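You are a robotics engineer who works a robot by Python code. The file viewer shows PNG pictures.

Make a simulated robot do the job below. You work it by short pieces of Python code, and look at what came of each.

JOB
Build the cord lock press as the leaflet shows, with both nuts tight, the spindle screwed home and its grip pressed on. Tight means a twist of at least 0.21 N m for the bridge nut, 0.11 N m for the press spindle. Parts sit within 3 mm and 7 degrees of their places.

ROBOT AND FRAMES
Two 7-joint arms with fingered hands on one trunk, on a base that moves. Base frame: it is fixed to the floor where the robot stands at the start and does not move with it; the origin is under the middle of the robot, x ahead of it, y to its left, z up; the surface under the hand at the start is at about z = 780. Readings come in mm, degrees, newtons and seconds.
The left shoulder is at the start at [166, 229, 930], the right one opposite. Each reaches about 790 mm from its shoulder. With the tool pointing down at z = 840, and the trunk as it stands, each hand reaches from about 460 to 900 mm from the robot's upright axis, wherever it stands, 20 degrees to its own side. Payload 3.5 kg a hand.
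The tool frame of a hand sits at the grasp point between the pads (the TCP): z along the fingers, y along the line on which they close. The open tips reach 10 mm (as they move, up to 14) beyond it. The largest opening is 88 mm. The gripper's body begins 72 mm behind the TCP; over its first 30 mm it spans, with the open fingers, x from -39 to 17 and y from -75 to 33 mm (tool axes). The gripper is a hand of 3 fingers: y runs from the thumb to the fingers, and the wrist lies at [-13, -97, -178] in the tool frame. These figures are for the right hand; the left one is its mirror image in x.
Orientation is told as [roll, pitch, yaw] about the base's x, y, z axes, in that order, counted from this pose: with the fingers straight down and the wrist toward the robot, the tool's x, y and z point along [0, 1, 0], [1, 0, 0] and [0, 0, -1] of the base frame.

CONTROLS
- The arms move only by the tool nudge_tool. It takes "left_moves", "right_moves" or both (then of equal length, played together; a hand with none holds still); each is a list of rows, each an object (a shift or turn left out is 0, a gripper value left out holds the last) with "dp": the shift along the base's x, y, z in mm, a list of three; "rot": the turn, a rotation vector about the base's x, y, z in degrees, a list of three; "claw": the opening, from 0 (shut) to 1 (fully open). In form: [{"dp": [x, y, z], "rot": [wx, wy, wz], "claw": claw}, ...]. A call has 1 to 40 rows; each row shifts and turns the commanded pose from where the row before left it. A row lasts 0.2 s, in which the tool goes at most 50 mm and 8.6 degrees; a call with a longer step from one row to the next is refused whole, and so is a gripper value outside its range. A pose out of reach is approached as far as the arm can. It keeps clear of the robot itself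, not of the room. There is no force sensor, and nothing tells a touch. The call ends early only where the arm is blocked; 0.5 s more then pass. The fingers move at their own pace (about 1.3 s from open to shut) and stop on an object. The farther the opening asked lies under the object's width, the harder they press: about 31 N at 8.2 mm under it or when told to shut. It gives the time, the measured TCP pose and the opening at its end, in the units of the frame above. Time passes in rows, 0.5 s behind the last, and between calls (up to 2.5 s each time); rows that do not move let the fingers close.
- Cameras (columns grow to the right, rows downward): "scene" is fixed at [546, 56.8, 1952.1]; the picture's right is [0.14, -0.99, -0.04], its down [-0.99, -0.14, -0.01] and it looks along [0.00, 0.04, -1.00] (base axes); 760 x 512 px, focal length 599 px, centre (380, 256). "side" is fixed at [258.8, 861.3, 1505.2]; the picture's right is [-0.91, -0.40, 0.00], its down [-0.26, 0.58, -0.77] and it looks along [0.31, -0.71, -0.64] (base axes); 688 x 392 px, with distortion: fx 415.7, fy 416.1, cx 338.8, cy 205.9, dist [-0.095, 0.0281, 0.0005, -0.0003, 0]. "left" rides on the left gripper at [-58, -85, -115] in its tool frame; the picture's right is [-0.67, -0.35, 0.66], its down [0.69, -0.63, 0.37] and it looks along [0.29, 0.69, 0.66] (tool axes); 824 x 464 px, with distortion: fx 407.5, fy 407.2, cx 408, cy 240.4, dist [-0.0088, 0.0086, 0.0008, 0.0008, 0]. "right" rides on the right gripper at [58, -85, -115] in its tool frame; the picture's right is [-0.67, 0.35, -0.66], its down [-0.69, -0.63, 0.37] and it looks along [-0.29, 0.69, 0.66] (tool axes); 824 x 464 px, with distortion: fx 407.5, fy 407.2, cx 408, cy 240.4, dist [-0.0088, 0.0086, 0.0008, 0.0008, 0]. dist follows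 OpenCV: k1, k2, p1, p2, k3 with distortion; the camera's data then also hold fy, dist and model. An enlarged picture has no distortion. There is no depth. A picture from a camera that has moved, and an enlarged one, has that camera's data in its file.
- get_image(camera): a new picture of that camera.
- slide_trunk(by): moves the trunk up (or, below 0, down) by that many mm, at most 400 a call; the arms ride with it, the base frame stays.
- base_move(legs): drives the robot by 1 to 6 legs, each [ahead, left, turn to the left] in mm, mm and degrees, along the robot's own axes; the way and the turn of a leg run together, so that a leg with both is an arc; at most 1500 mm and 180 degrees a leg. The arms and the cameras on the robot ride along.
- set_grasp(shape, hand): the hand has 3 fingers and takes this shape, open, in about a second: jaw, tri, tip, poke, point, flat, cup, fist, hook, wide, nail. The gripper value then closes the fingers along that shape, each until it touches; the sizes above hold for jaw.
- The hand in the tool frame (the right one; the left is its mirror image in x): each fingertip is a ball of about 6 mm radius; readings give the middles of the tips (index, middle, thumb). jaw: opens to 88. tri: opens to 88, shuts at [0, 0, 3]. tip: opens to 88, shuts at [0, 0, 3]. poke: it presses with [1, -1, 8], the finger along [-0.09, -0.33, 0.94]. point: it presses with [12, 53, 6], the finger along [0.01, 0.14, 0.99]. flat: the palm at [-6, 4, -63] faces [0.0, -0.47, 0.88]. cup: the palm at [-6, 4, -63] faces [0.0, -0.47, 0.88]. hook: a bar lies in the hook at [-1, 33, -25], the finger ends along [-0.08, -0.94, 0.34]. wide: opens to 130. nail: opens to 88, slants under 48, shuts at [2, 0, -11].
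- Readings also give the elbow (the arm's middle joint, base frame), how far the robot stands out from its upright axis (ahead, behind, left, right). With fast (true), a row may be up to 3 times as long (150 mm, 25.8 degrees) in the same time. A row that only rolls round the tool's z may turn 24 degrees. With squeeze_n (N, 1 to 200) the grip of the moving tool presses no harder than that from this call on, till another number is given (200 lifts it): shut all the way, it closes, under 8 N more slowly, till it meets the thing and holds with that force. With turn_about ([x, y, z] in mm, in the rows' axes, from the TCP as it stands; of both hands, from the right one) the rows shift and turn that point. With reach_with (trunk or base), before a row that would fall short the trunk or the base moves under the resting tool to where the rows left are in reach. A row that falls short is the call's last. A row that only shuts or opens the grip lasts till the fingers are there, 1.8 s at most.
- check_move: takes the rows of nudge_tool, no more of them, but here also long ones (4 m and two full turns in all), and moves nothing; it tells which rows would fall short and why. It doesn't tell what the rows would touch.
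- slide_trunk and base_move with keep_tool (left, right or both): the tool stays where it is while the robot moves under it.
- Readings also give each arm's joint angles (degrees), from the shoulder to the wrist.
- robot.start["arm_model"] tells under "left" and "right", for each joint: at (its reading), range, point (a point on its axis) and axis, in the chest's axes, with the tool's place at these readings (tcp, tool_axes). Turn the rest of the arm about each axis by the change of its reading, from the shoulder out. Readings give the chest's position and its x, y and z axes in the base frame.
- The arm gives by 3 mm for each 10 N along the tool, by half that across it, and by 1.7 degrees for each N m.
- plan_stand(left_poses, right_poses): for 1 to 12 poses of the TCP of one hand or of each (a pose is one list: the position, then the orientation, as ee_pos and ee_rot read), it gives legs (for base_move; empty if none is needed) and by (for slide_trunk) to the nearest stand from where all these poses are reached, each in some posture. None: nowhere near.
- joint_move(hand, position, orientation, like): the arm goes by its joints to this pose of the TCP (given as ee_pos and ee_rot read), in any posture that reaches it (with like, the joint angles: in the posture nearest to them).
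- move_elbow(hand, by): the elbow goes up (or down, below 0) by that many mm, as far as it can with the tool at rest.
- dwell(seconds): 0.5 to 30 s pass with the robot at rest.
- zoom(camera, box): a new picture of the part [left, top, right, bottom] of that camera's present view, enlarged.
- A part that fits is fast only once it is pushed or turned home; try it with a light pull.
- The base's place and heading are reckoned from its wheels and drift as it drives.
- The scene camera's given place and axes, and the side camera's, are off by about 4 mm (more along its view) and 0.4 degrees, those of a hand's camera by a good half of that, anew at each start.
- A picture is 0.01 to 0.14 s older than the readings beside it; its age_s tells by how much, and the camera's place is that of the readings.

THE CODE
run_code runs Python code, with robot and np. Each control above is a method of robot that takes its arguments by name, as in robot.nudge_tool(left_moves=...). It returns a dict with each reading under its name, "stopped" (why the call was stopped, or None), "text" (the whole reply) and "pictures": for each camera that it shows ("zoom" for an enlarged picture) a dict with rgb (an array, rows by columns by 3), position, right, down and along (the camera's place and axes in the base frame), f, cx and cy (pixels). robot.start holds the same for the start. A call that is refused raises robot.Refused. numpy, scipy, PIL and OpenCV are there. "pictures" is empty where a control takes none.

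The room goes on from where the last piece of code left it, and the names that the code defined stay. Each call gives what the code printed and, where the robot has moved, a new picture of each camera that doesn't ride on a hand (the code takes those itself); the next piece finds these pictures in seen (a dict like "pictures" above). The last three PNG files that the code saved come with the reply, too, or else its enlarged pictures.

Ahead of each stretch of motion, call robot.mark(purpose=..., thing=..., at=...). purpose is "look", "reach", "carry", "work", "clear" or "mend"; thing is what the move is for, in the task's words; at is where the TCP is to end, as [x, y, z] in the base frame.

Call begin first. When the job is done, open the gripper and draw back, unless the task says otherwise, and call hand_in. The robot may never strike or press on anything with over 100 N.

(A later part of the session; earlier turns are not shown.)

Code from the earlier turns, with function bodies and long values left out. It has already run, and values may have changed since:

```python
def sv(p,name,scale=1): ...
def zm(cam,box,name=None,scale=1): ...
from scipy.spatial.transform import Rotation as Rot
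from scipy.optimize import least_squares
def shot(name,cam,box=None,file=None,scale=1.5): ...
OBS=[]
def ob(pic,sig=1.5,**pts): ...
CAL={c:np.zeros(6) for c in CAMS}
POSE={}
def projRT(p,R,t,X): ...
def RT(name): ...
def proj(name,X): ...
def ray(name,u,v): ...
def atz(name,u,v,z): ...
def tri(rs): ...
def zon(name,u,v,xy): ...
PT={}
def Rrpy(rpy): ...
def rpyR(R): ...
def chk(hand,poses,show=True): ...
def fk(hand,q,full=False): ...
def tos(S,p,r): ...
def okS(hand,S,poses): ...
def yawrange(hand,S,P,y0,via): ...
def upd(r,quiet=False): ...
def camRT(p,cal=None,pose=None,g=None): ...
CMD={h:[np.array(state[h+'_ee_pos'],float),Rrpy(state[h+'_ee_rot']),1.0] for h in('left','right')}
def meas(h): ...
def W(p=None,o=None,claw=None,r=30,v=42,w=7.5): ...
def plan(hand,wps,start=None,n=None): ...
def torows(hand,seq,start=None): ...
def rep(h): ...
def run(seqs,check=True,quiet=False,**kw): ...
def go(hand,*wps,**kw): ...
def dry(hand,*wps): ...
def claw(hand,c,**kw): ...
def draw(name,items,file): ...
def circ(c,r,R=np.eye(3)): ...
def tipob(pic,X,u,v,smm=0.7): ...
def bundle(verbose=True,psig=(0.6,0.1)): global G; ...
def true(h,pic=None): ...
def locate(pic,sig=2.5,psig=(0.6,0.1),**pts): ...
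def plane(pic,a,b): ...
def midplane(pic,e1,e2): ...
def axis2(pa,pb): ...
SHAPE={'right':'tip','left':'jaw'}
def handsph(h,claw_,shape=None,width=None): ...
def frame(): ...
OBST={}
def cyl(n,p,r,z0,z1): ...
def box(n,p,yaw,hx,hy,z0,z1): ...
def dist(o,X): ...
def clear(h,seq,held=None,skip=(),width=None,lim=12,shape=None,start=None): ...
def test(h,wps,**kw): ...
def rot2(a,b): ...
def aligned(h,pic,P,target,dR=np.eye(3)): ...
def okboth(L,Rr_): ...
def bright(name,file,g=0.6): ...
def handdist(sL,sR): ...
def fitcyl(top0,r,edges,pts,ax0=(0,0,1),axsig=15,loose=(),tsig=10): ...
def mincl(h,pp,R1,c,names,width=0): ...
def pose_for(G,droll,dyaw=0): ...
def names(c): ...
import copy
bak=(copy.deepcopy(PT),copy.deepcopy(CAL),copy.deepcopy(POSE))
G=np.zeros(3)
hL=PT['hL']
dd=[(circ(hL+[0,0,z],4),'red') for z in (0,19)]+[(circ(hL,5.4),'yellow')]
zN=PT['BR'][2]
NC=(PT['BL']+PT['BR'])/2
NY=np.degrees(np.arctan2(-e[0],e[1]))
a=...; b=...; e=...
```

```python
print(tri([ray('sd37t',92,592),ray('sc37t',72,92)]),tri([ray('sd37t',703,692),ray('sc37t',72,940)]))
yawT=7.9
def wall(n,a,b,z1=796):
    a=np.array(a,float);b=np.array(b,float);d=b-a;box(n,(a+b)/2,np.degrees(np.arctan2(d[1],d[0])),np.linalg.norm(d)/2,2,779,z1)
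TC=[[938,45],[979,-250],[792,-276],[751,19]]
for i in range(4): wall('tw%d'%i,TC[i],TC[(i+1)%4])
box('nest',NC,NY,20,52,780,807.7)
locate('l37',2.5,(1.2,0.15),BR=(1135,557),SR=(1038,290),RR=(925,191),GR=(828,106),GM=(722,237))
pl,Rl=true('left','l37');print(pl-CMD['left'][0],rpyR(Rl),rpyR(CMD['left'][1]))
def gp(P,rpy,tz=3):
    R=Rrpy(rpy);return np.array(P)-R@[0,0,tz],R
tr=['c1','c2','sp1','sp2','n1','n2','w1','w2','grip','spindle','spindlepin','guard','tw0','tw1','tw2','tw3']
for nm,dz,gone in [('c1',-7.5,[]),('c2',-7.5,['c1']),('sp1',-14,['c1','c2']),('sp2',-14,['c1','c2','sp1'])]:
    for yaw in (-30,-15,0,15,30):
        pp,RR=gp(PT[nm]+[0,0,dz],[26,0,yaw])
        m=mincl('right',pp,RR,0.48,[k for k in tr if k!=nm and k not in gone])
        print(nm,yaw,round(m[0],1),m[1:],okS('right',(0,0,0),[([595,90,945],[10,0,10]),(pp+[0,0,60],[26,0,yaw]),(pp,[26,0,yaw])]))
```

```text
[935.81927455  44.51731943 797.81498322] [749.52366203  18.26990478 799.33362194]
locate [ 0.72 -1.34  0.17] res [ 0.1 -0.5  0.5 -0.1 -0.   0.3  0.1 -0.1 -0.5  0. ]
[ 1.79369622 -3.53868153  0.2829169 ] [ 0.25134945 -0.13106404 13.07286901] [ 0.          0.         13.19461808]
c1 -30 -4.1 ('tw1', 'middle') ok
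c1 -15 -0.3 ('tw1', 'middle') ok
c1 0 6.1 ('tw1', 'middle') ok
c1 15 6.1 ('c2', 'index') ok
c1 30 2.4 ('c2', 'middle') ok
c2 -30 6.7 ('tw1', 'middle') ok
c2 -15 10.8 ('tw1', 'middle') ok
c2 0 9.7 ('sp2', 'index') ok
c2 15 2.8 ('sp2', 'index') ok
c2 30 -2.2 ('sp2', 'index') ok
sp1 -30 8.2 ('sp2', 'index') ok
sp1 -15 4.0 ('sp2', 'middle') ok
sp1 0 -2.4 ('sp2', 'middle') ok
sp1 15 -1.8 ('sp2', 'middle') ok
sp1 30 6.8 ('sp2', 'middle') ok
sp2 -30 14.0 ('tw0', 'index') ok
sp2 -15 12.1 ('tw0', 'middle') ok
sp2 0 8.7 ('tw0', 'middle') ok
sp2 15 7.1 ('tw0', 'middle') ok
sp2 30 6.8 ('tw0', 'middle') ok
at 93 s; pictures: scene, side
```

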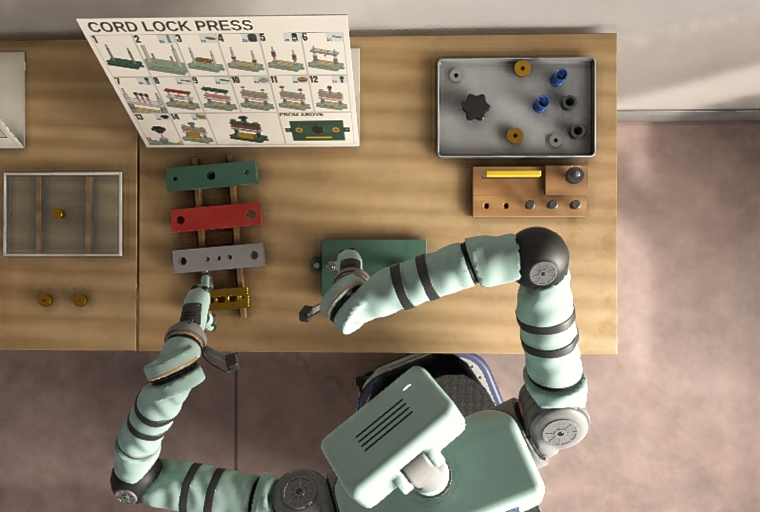

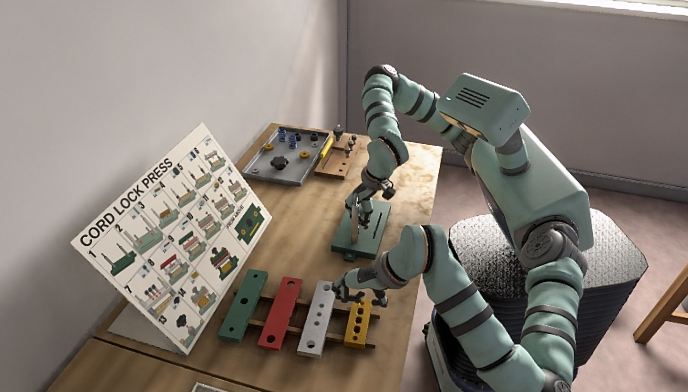

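```python
for i in range(4): wall('tw%d'%i,TC[i],TC[(i+1)%4],799)
C0,EX,EY,YAW=frame();print(C0,YAW)
for k in ('colL','studL'): OBST[k]=('c',PT['sL'][:2].copy())+OBST[k][2:]
for k in ('colR','studR'): OBST[k]=('c',PT['sR'][:2].copy())+OBST[k][2:]
box('nestP',C0,YAW,20,52,799,815)
for s in 'LR':
  for yaw in (-5,8,20,35):
    top=gp(PT['s'+s]+[0,0,25],[26,0,yaw])[0];bot,RR=gp([*PT['s'+s][:2],811.5],[26,0,yaw])
    m=mincl('right',bot,RR,0.30,['colL','colR','studL','studR','nestP','base','dL','dR']);
    P_,r_,n_=handsph('right',0.3);X=bot+P_@RR.T
    out={}
    for o in ['stud'+s,'nestP','base','d'+s]:
        d_=dist(OBST[o],X)-r_;out[o]=(round(d_.min(),1),n_[d_.argmin()])
    print(s,yaw,round(m[0],1),m[1:],out,okS('right',(0,0,0),[([595,90,945],[10,0,10]),([700,-80,930],[26,0,8]),([600,60,975],[26,0,yaw]),(top,[26,0,yaw]),(top-[0,0,80],[26,0,yaw]),(bot,[26,0,yaw])]))
del OBST['nestP']
```

```text
[526.35899832 111.36172673 798.95437591] 7.9919155097966845
L -5 -4.7 ('nestP', 'middle') {'studL': (np.float64(21.0), 'palm'), 'nestP': (np.float64(-4.7), 'middle'), 'base': (np.float64(3.0), 'middle'), 'dL': (np.float64(12.9), 'middle')} row 6 joint 1, 7 at its end (1 is 
L 8 0.9 ('nestP', 'middle') {'studL': (np.float64(21.0), 'palm'), 'nestP': (np.float64(0.9), 'middle'), 'base': (np.float64(3.0), 'middle'), 'dL': (np.float64(17.6), 'middle')} ok
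L 20 3.0 ('base', 'middle') {'studL': (np.float64(21.0), 'palm'), 'nestP': (np.float64(3.8), 'thumb'), 'base': (np.float64(3.0), 'middle'), 'dL': (np.float64(18.6), 'thumb')} ok
L 35 -3.3 ('studR', 'wrist') {'studL': (np.float64(21.0), 'palm'), 'nestP': (np.float64(-1.3), 'thumb'), 'base': (np.float64(3.0), 'middle'), 'dL': (np.float64(12.4), 'thumb')} ok
R -5 3.0 ('base', 'middle') {'studR': (np.float64(21.0), 'palm'), 'nestP': (np.float64(7.2), 'thumb'), 'base': (np.float64(3.0), 'middle'), 'dR': (np.float64(19.6), 'thumb')} row 6 joint 1, 7 at its end (1 is 
R 8 3.0 ('base', 'middle') {'studR': (np.float64(21.0), 'palm'), 'nestP': (np.float64(7.5), 'index'), 'base': (np.float64(3.0), 'middle'), 'dR': (np.float64(20.3), 'index')} row 6 joint 4, 7 at its end (1 is 
R 20 3.0 ('base', 'middle') {'studR': (np.float64(21.0), 'palm'), 'nestP': (np.float64(3.6), 'index'), 'base': (np.float64(3.0), 'middle'), 'dR': (np.float64(16.5), 'index')} row 6 joint 4, 6 at its end (1 is 
R 35 -0.7 ('nestP', 'index') {'studR': (np.float64(21.0), 'palm'), 'nestP': (np.float64(-0.7), 'index'), 'base': (np.float64(3.0), 'middle'), 'dR': (np.float64(11.4), 'index')} ok
at 96 s; pictures: scene, side
```

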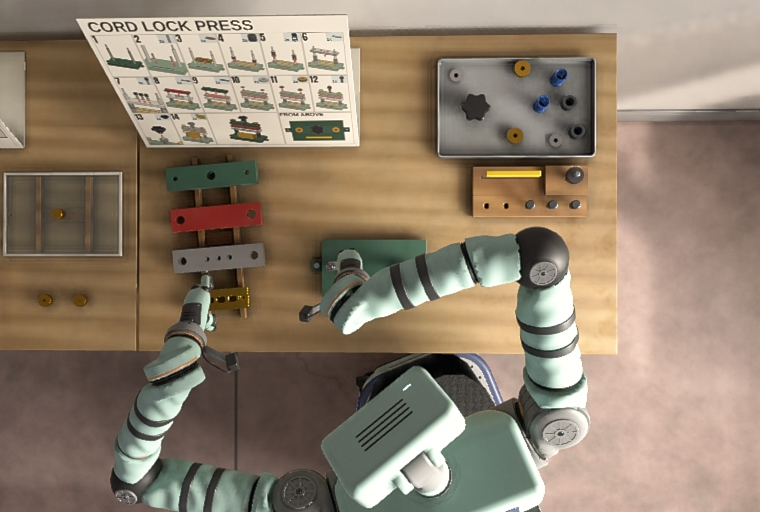

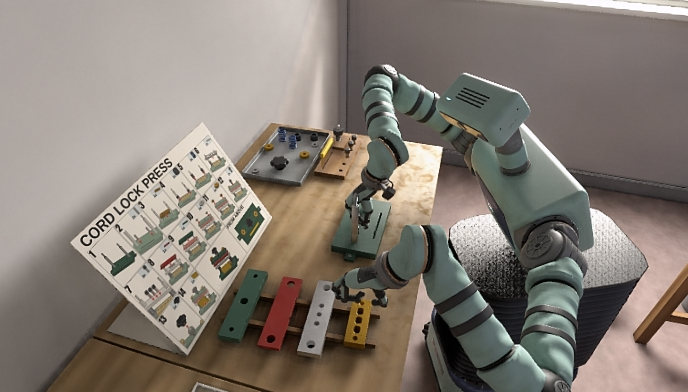

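```python
offL=pl-CMD['left'][0]
eN=(PT['BL']-PT['BR']);eN/=np.linalg.norm(eN)
gN=NC+[0,0,-4.7]-1.0*eN
LEAN=20
pc1,Rc1=gp(PT['c1']+[0,0,-8.5],[LEAN,0,8])
p0=CMD['right'][0]
wR=[W(p0+[8,-30,25],[4,12,14],claw=0.1,v=25,r=20),W([595,85,915],[10,5,14],claw=0.3,r=50),W([740,-110,925],[LEAN,0,8],claw=0.48,r=60),W(pc1+[-15,12,95],[LEAN,0,8],r=30),W(pc1+[0,0,42],[LEAN,0,8])]
sR=test('right',wR)
SHAPE['left']='jaw';old=CMD['left'][2];CMD['left'][2]=1.0
wL=[W(gN-offL+[0,0,25],[0,0,NY],claw=0.64,v=6),W(gN-offL,v=6)]
sL=test('left',wL,skip=('nest',))
clear('left',sL)
SHAPE['left']='nail';CMD['left'][2]=old
```

```text
rows 16 near: {'colL': (10.4, 'index', 0), 'studL': (11.2, 'palm', 0), 'dL': (10.8, 'index', 0)}
every row is in reach
rows 11 near: {'silver': (10.4, 'middle', 10)}
every row is in reach
rows 11 near: {'nest': (7.2, 'middle', 8), 'silver': (10.4, 'middle', 10)}
at 98 s; pictures: scene, side
```

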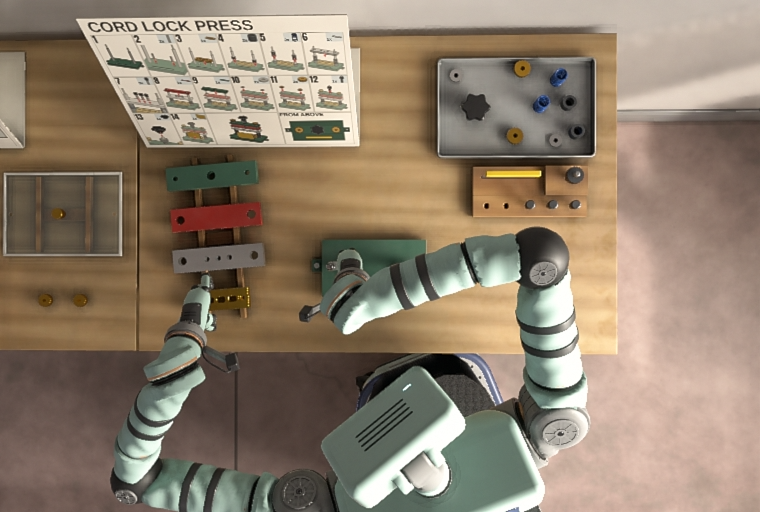

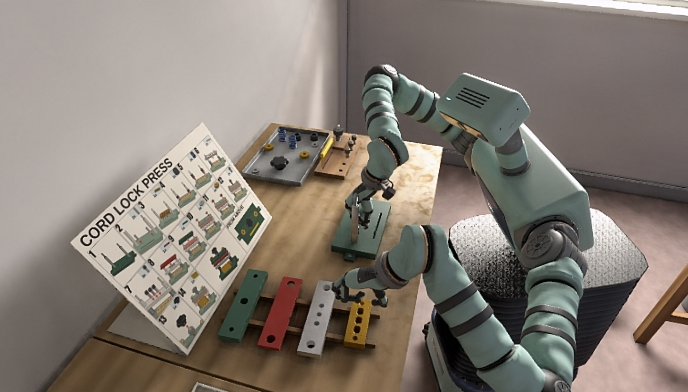

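```python
robot.mark(purpose='reach',thing='brass nest (left hand), first spacer (right hand)',at=gN.tolist())
upd(robot.set_grasp(shape='jaw',hand='left'));SHAPE['left']='jaw';CMD['left'][2]=1.0
sL=plan('left',wL,n=len(sR))
run({'left':sL,'right':sR},squeeze_n=31)
shot('l38','left',None,'l38.png',2)
shot('r38','right',[220,200,520,420],'r38.png',2)
shot('sd38','side',[325,265,405,335],'sd38.png',1.5)
```

```text
left t 104.2 pos [419.1 396.1 802. ] rot [0.2, -0.1, 13.0] err [ 0.6 -0.5 -0.6] [ 0.2 -0.1 -0.1] w 57.3 tips [[-5.1, 33.9, 3.7], [9.0, 34.8, 3.2], [0.3, -33.2, 2.8]]
right t 104.2 pos [ 832.7 -236.8  839. ] rot [19.9, 0.1, 8.1] err [-1.5  0.1 -0.2] [-0.1  0.1  0.1] w 39.9 tips [[7.4, 26.9, 3.3], [-7.3, 28.1, 3.6], [-0.3, -27.3, 2.5]]
at 104 s; pictures: scene, side, l38.png, r38.png, sd38.png
```

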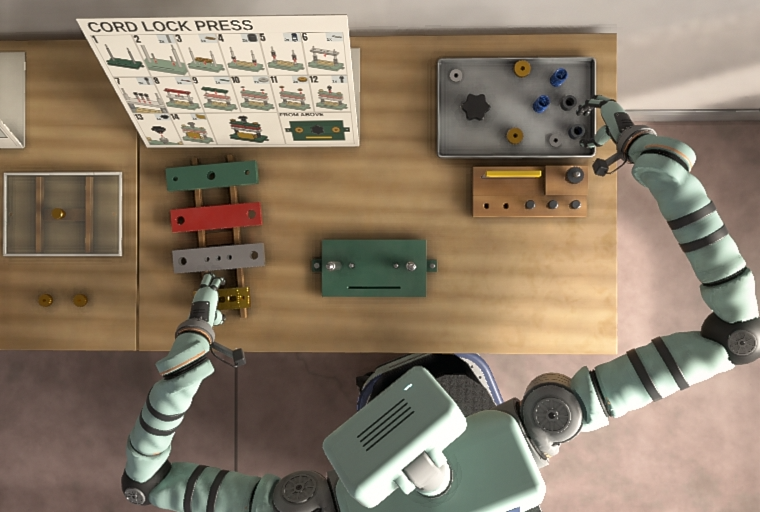

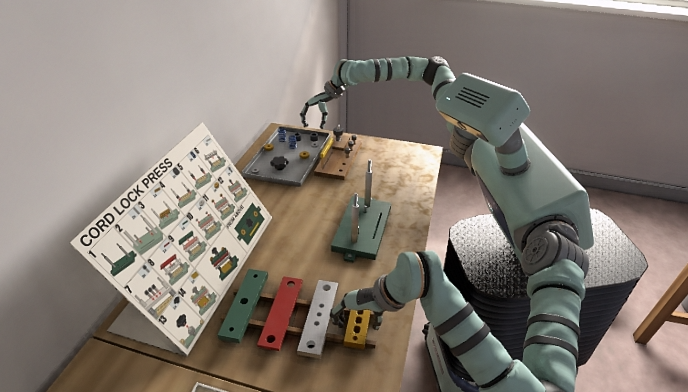

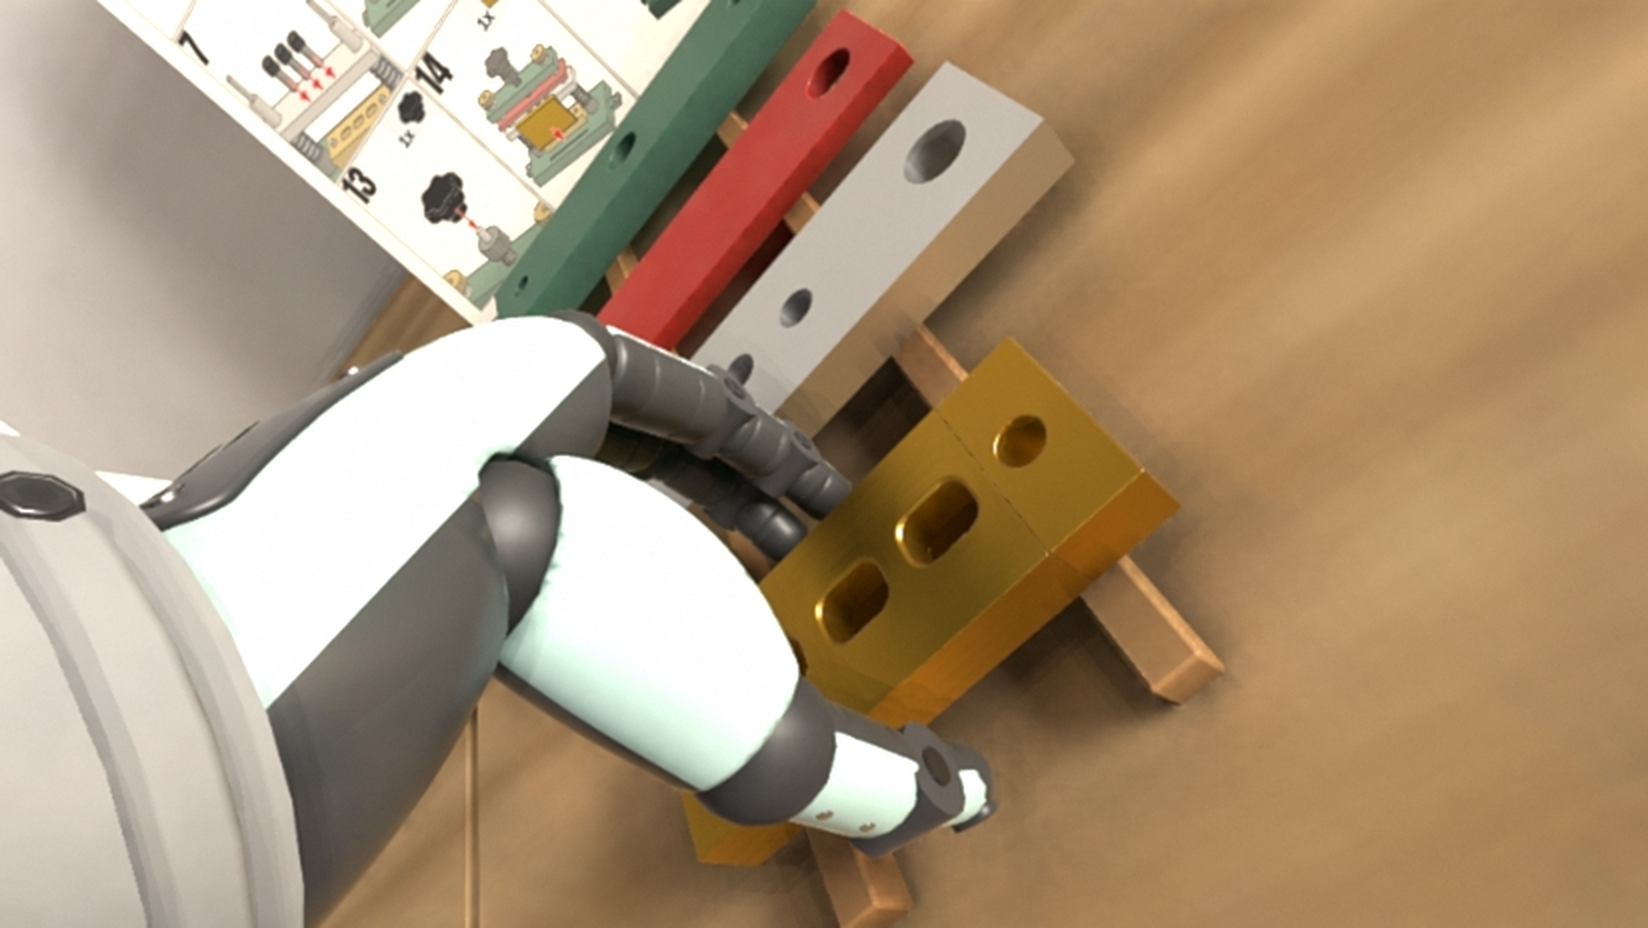

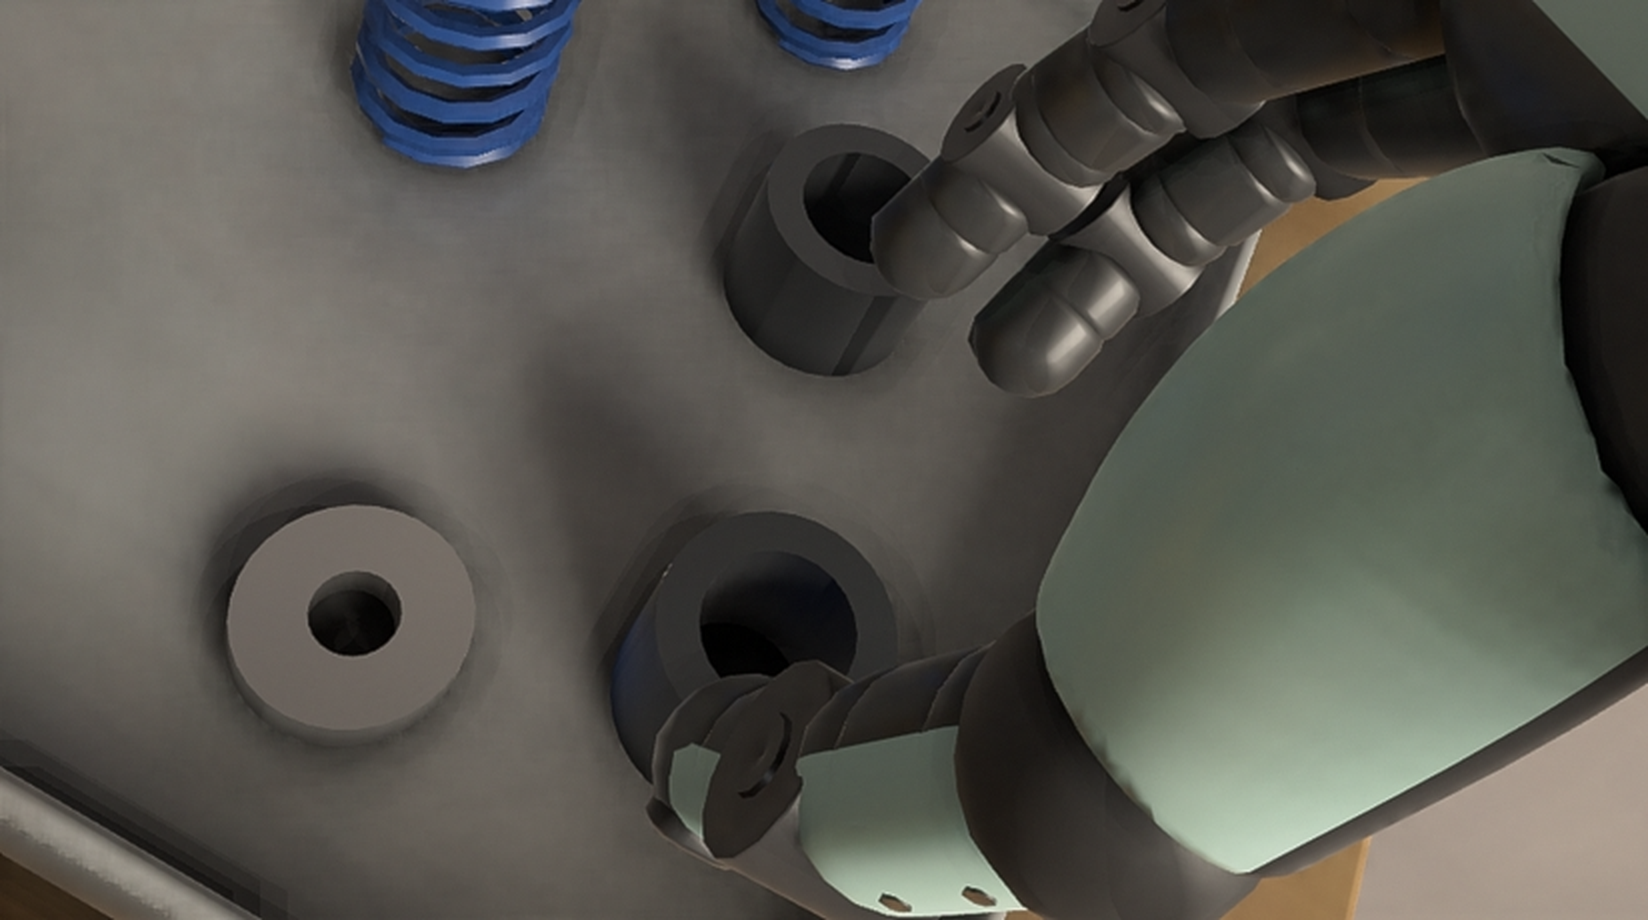

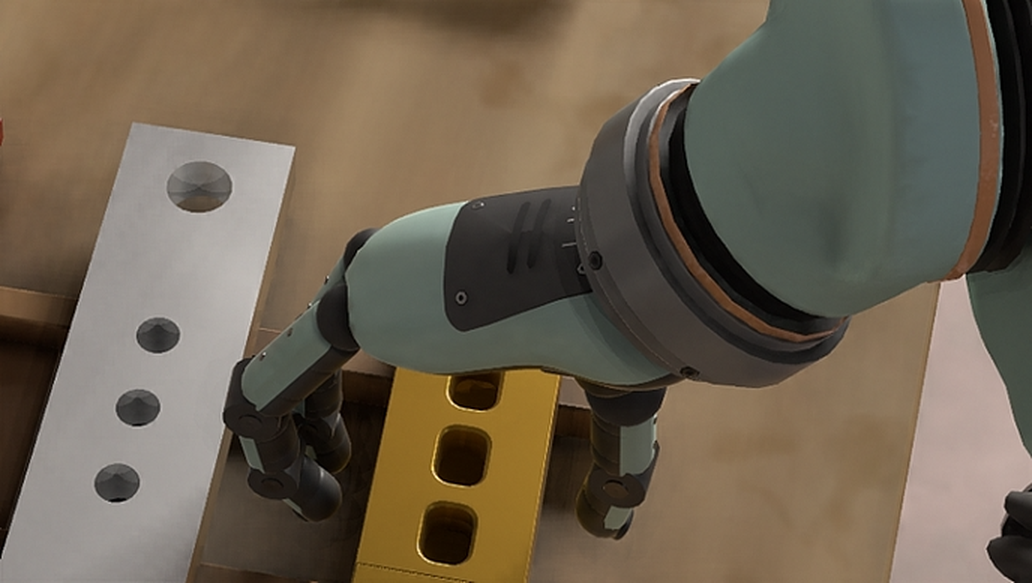

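```python
locate('l38',2.0,(1.2,0.15),BR=(1020,440),SR=(935,151),RR=(829,72),GM=(623,148),GL=(521,288))
pl,Rl=true('left','l38');print(pl,gN,pl-CMD['left'][0],rpyR(Rl))
print('nest centre in tool',Rl.T@(NC-pl))
shot('sc38','scene',[305,220,445,315],'sc38.png',2)
shot('sd38p','side',[320,150,410,265],'sd38p.png',2)
it=[(circ(PT[k]+[0,0,19],4),'red') for k in('hL','hR')]+[(circ(PT[k],5.4),'yellow') for k in('hL','hR')]+[(circ(PT[k],3),'yellow') for k in('sL','sR')]
draw('sc38',it,'a.png');draw('sd38p',it,'b.png')
draw('r38',[(circ(PT[k],r_),'red') for k,r_ in(('c1',13.2),('c1',8.5),('c2',13.2),('c2',8.5),('w1',12),('w1',4.5))],'c.png')
```

```text
locate [-0.36  1.27  0.17] res [ 0.3  0.1 -0.1  0.3 -0.3  0.2 -0.6  0.9  0.1 -1.4]
[418.74074199 397.37378499 802.16694498] [420.32228552 393.05823465 802.92665232] [ 0.21215269  0.77686881 -0.47679044] [ 0.26902748 -0.15783276 13.05053256]
nest centre in tool [-3.5355472   0.5803182  -5.47478184]
at 104 s; pictures: a.png, b.png, c.png
```

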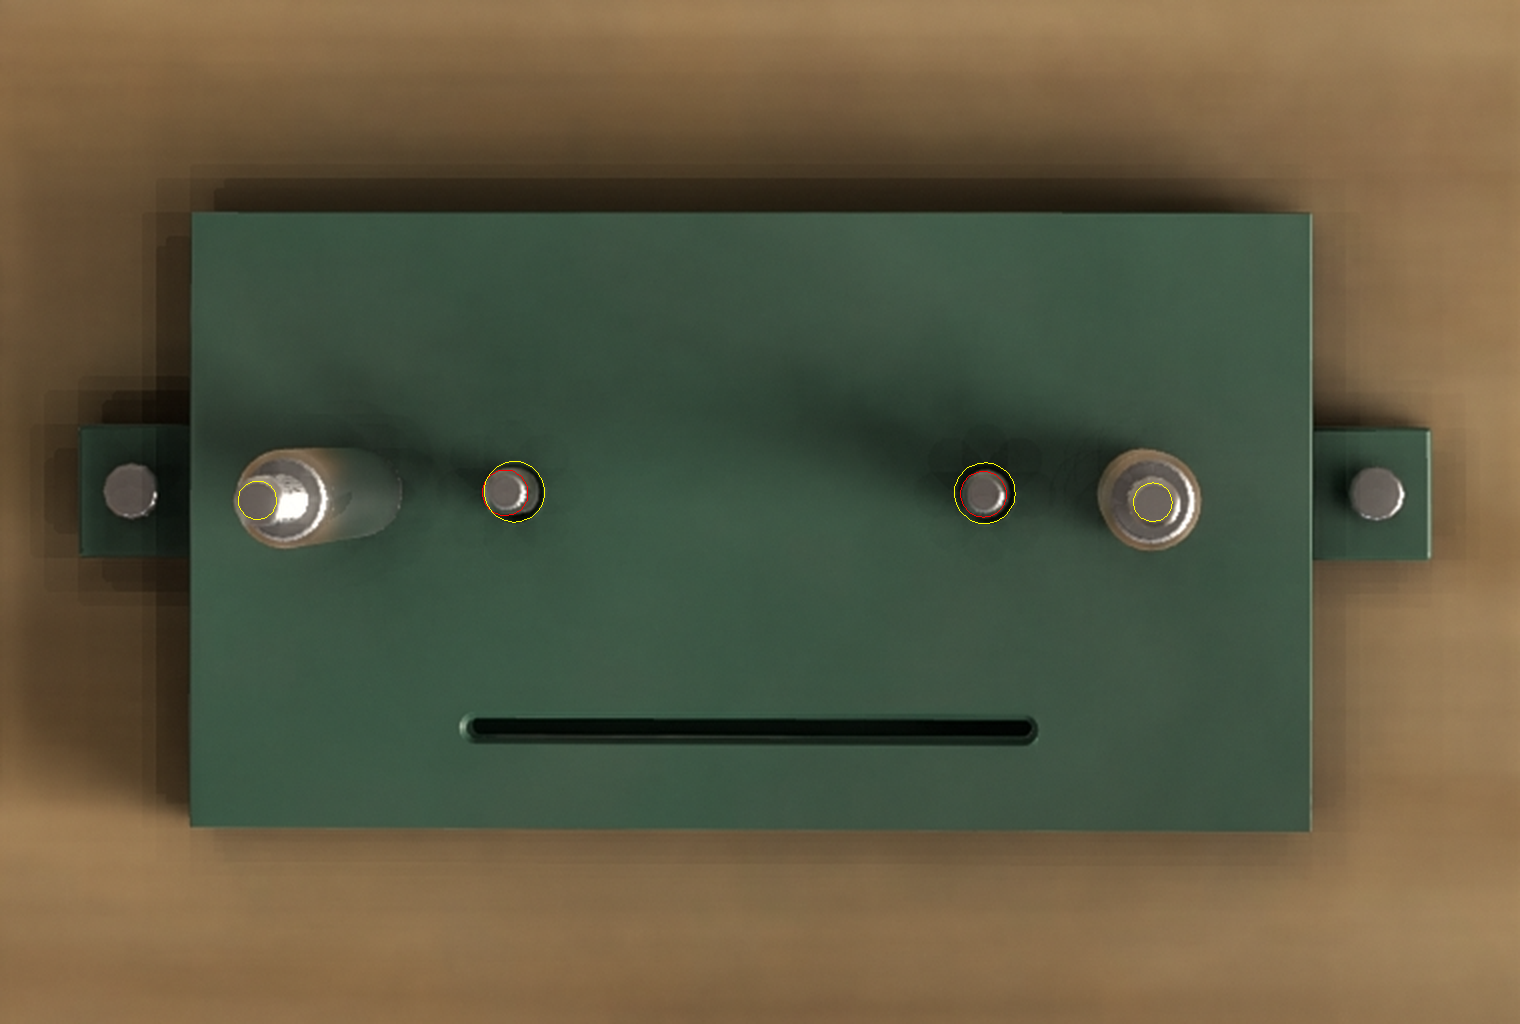

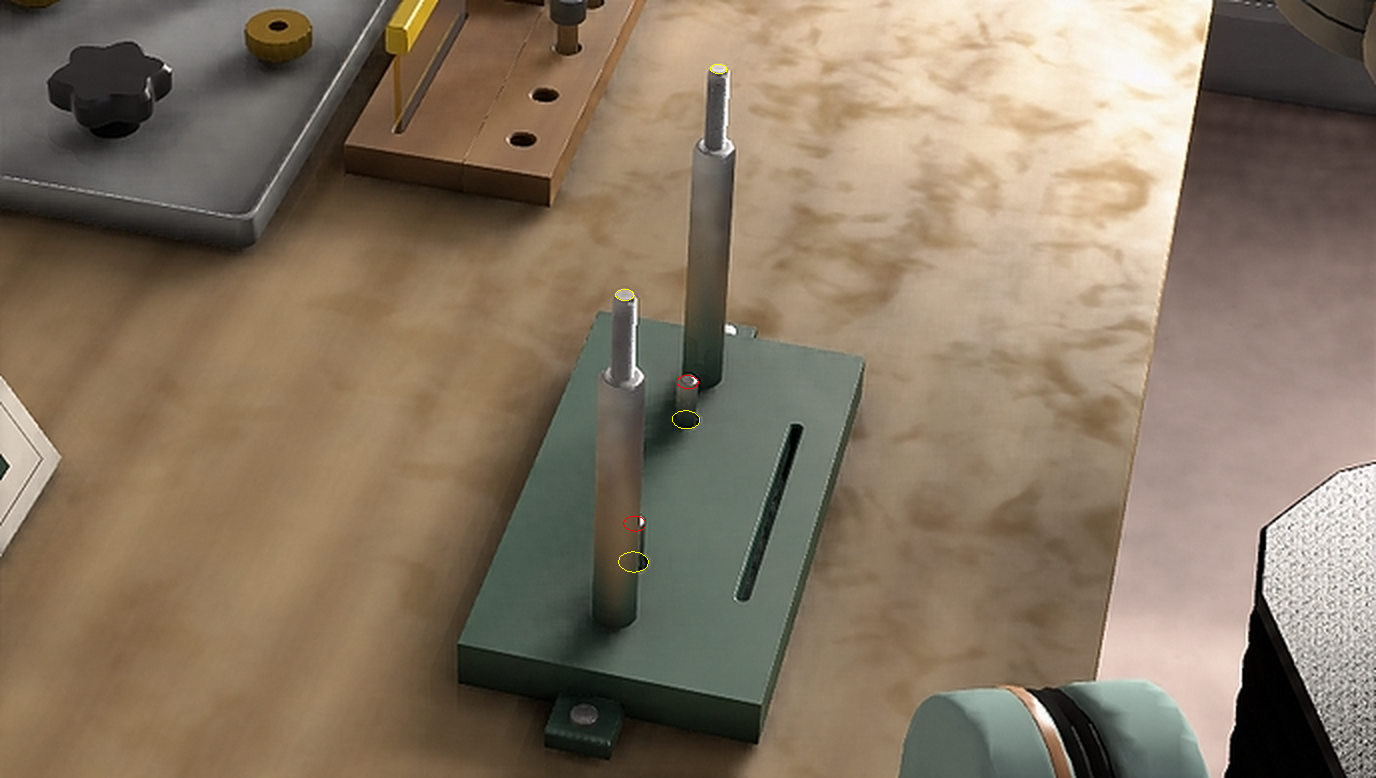

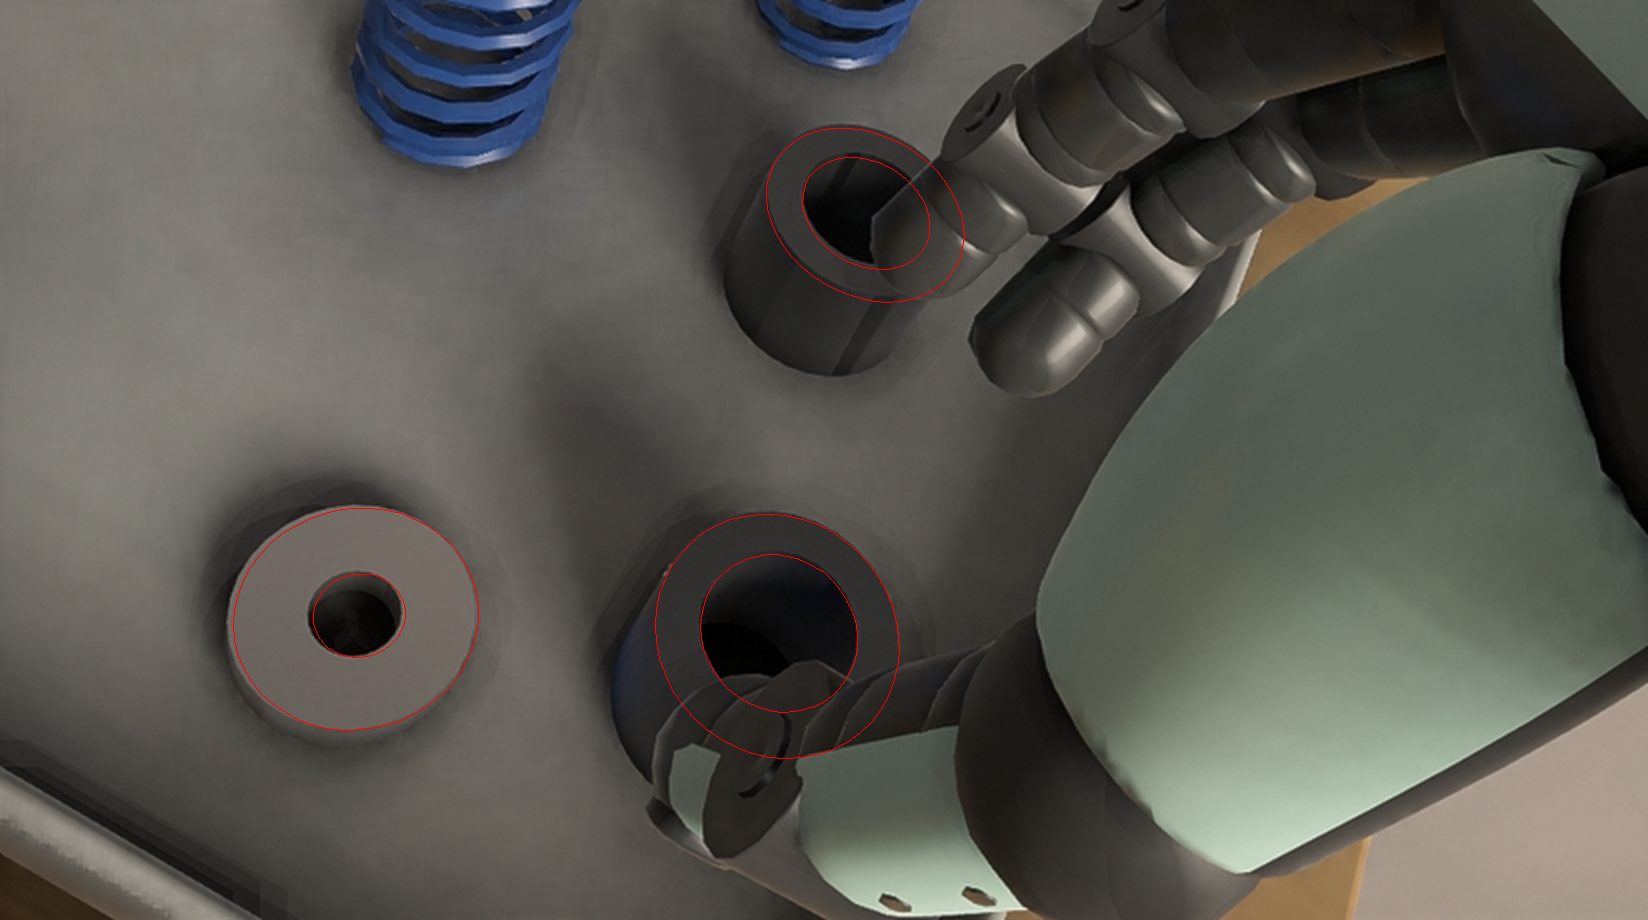

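```python
tgt=CMD['left'][0]+(gN-pl)
robot.mark(purpose='reach',thing='brass nest',at=gN.tolist())
go('left',W(tgt,claw=0.54,v=2.5))
claw('left',0.0,squeeze_n=28)
shot('l39','left',[330,130,630,440],'l39.png',2)
robot.mark(purpose='carry',thing='brass nest',at=(gN+[0,0,36]).tolist())
go('left',W(CMD['left'][0]+[0,0,12],v=6,r=5),W(CMD['left'][0]+[2,-8,36],v=14))
shot('l40','left',[330,130,630,440],'l40.png',2)
shot('sd40','side',[325,255,405,345],'sd40.png',1.5)
```

```text
left t 105.2 pos [421.6 391.6 803.9] rot [0.2, -0.1, 13.1] err [ 1.5 -0.7  0.5] [ 0.2 -0.1 -0. ] w 42.9 tips [[-5.3, 26.9, 3.6], [9.2, 28.1, 2.4], [0.0, -26.7, 1.4]]
left t 106.4 pos [421.7 391.8 803.6] rot [0.2, -0.1, 13.1] err [ 1.6 -0.5  0.2] [ 0.2 -0.1 -0. ] w 31.9 tips [[-6.2, 23.3, 3.3], [8.5, 23.6, 3.2], [-0.2, -22.5, 2.1]]
left t 107.8 pos [422.6 383.7 838.4] rot [0.2, 0.0, 13.1] err [ 0.5 -0.6 -1. ] [ 0.2  0.  -0. ] w 30.6 tips [[-6.2, 23.3, 3.3], [10.1, 25.1, 3.0], [-0.2, -22.5, 2.1]]
at 108 s; pictures: scene, side, l39.png, l40.png, sd40.png
```

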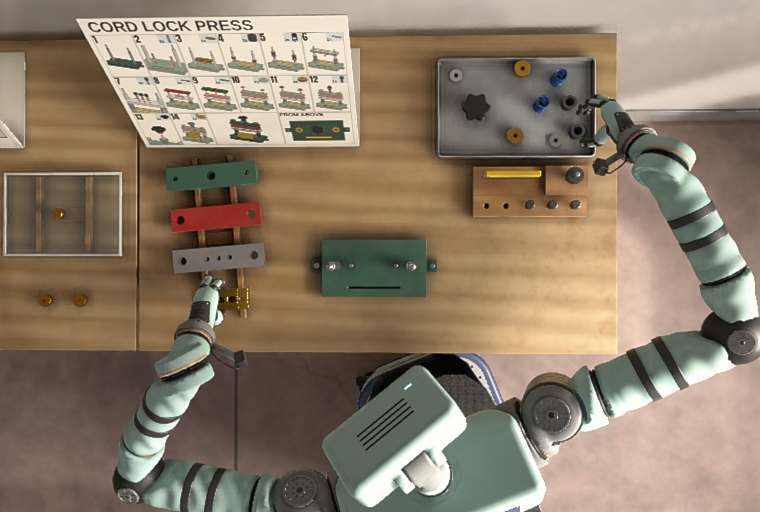

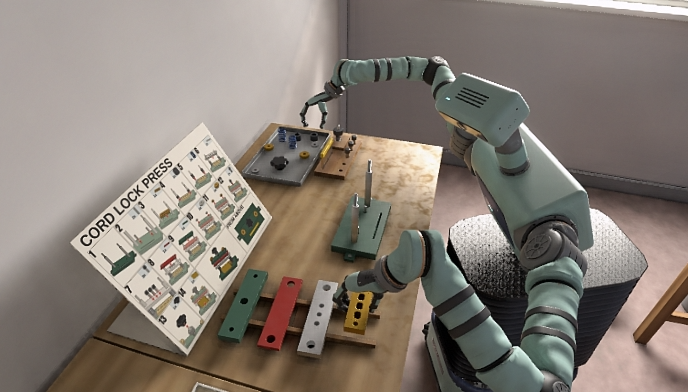

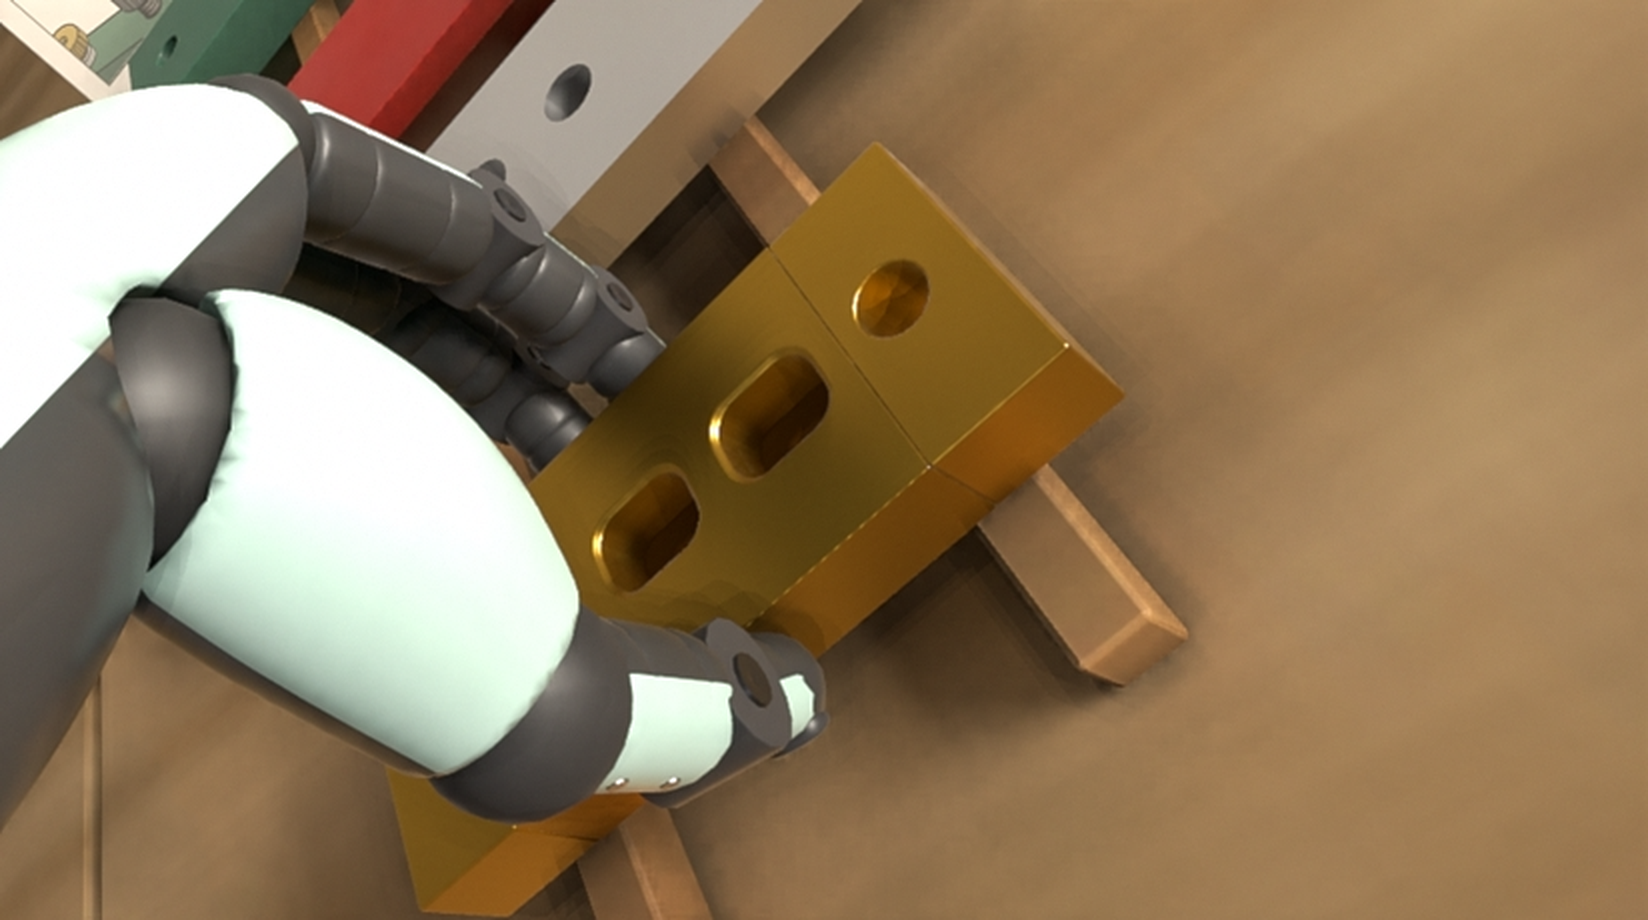

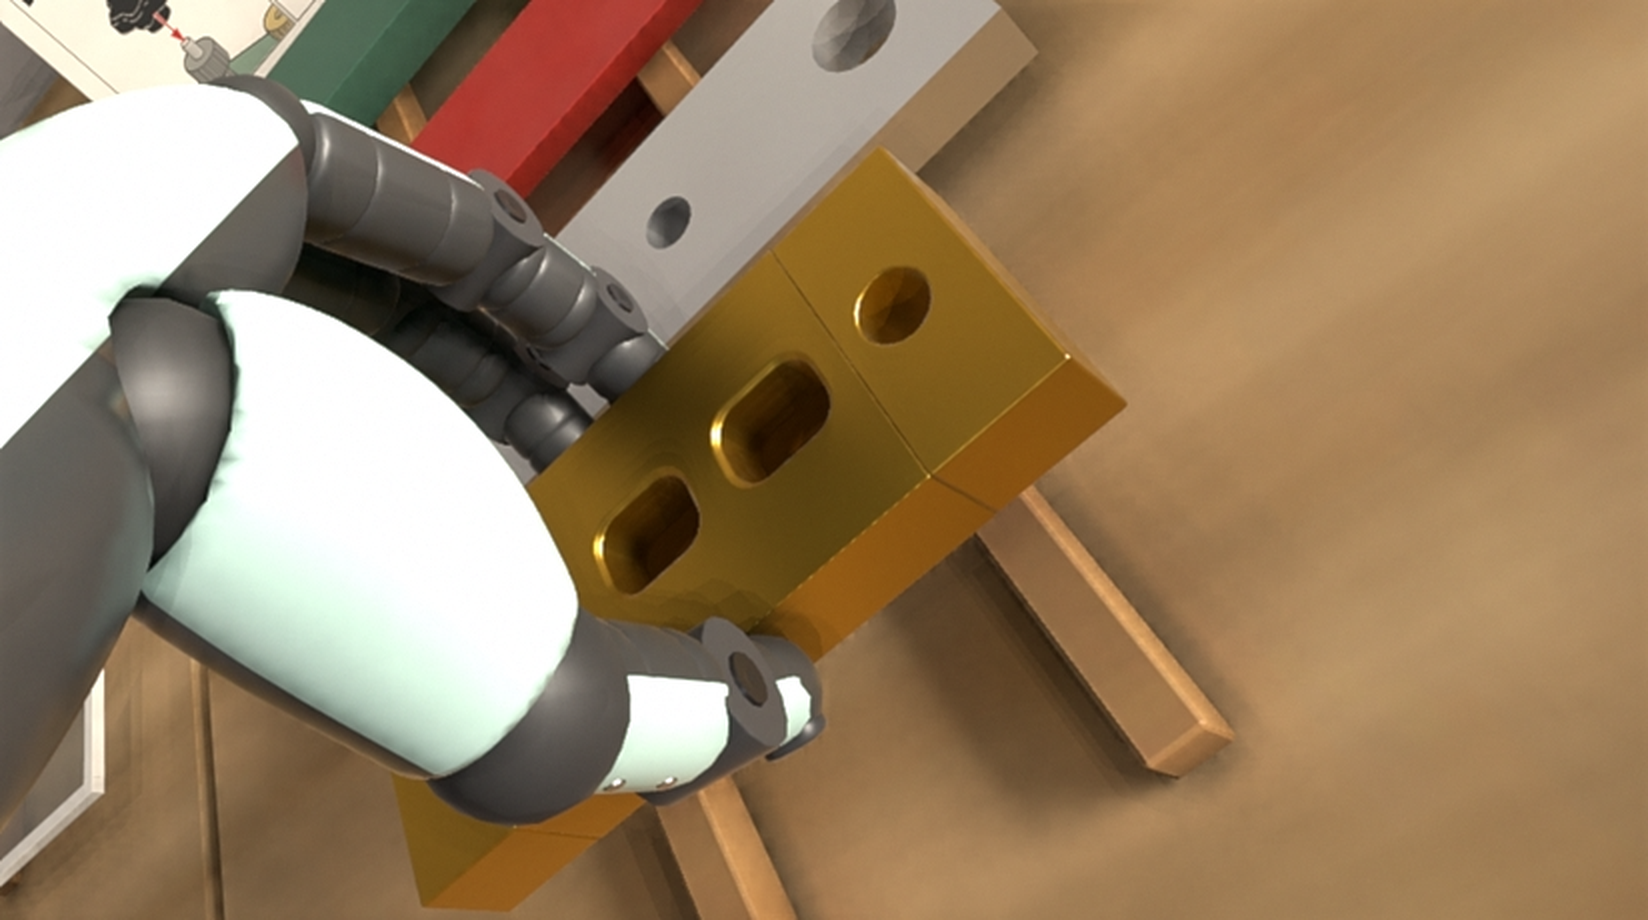

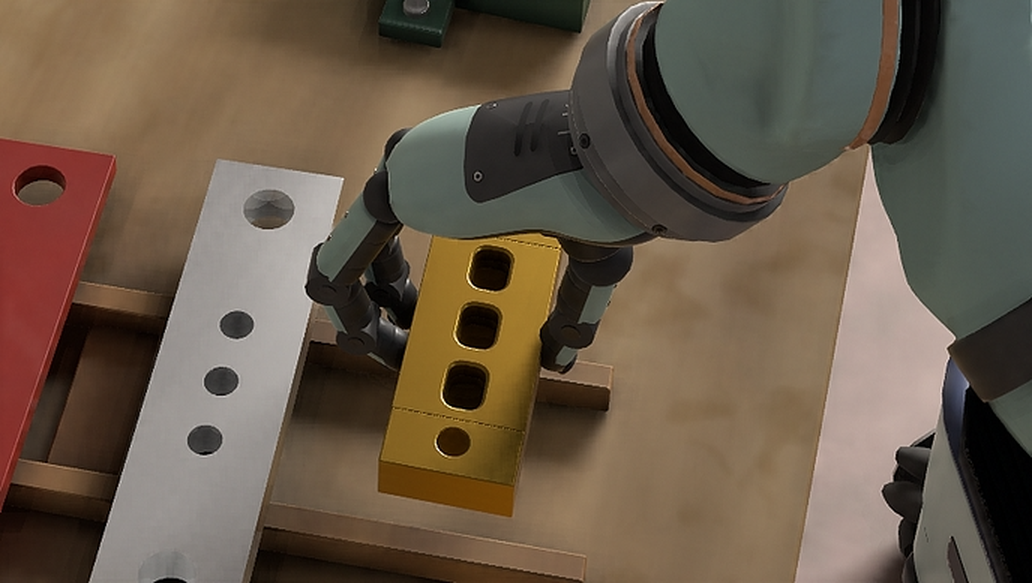

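```python
def Ryaw(y): return Rot.from_euler('z',y,degrees=True).as_matrix()
def pnp(obs,c0,Ra,sig=2.,psig=(5,3),loose=(),lsig=1.0,show=True):
    # obs: (pic, model point (x far, y left, z up), (u,v)[,sig]); returns centre, R
    loose=list(loose)
    def un(x): return c0+x[:3],Rot.from_rotvec(np.radians(x[3:6])).as_matrix()@Ra
    def f(x):
        c,Rm=un(x);r=[]
        for o in obs:
            off=x[6+3*loose.index(o[0]):9+3*loose.index(o[0])] if o[0] in loose else 0
            r+=list((proj(o[0],c+off+Rm@np.array(o[1],float))[0]-o[2])/(o[3] if len(o)>3 else sig))
        return np.r_[r,x[:3]/psig[0],x[3:6]/psig[1],x[6:]/lsig]
    s=least_squares(f,np.zeros(6+3*len(loose)));c,Rm=un(s.x);sd=np.sqrt(np.diag(np.linalg.inv(s.jac.T@s.jac)))
    if show: print('c',c.round(2),'rpy',Rot.from_matrix(Rm).as_euler('xyz',degrees=True).round(2),'sd',sd[:6].round(2),'res',s.fun[:2*len(obs)].round(1),'off',s.x[6:].round(1))
    return c,Rm
def nestobs(pic,uv,L=51.8,Wd=19.8,T=15.8):
    M=[(0,-42,0),(Wd,-L,0),(-Wd,-L,0),(-Wd,-L,-T),(-Wd,L,0),(-Wd,L,-T),(0,-22,0),(0,0,0)]
    return [(pic,m,q) for m,q in zip(M,uv) if q is not None]
u39=[(891,298),(877,141),(1067,345),(1125,395),(421,911),(508,917),(769,414),(646,528)]
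u40=[(892,305),(880,146),(1068,356),(1127,404),(423,906),(510,911),(770,421),(646,534)]
for L,Wd,T in[(52,20,16),(51.6,19.6,15.6),(51,19,15)]:
    c39,R39=pnp(nestobs('l39',u39,L,Wd,T),NC,Ryaw(NY))
c40,R40=pnp(nestobs('l40',u40,51.6,19.6,15.6),NC+[2,-8,36],Ryaw(NY))
pl,Rl=true('left','l40');print(Rl.T@(c40-pl))
```

```text
c [420.5  393.19 807.39] rpy [ 0.74  0.72 13.27] sd [0.22 0.15 0.33 0.49 0.57 0.26] res [ 1.3 -1.6 -2.6  0.8 -0.3  0.3  0.6  2.3 -0.6 -0.4  1.3  0.5  0.6 -1.8 -0.4 -0.3] off []
c [419.49 392.47 808.63] rpy [ 0.25  0.61 13.02] sd [0.22 0.16 0.33 0.49 0.58 0.26] res [ 2.2 -2.2 -2.2  0.7 -0.8  0.5  0.2  1.7 -0.5 -0.3  0.9  0.2  0.8 -1.6 -0.7  0.7] off []
c [417.98 391.39 810.51] rpy [-0.52  0.43 12.62] sd [0.22 0.16 0.33 0.49 0.58 0.26] res [ 3.6 -3.1 -1.6  0.7 -1.6  0.9 -0.4  0.9 -0.3 -0.1  0.4 -0.3  1.1 -1.1 -1.1  2.1] off []
c [421.49 385.95 845.29] rpy [-0.39  0.34 11.89] sd [0.22 0.16 0.34 0.48 0.58 0.26] res [ 2.4 -2.  -2.   0.3 -1.2  1.2 -0.2  2.1 -0.3  0.3  0.9  0.7  0.8 -2.2 -0.2 -0.7] off []
[ 2.46369784 -0.56854346 -6.87966123]
at 108 s; pictures: none, as the robot has not moved
```

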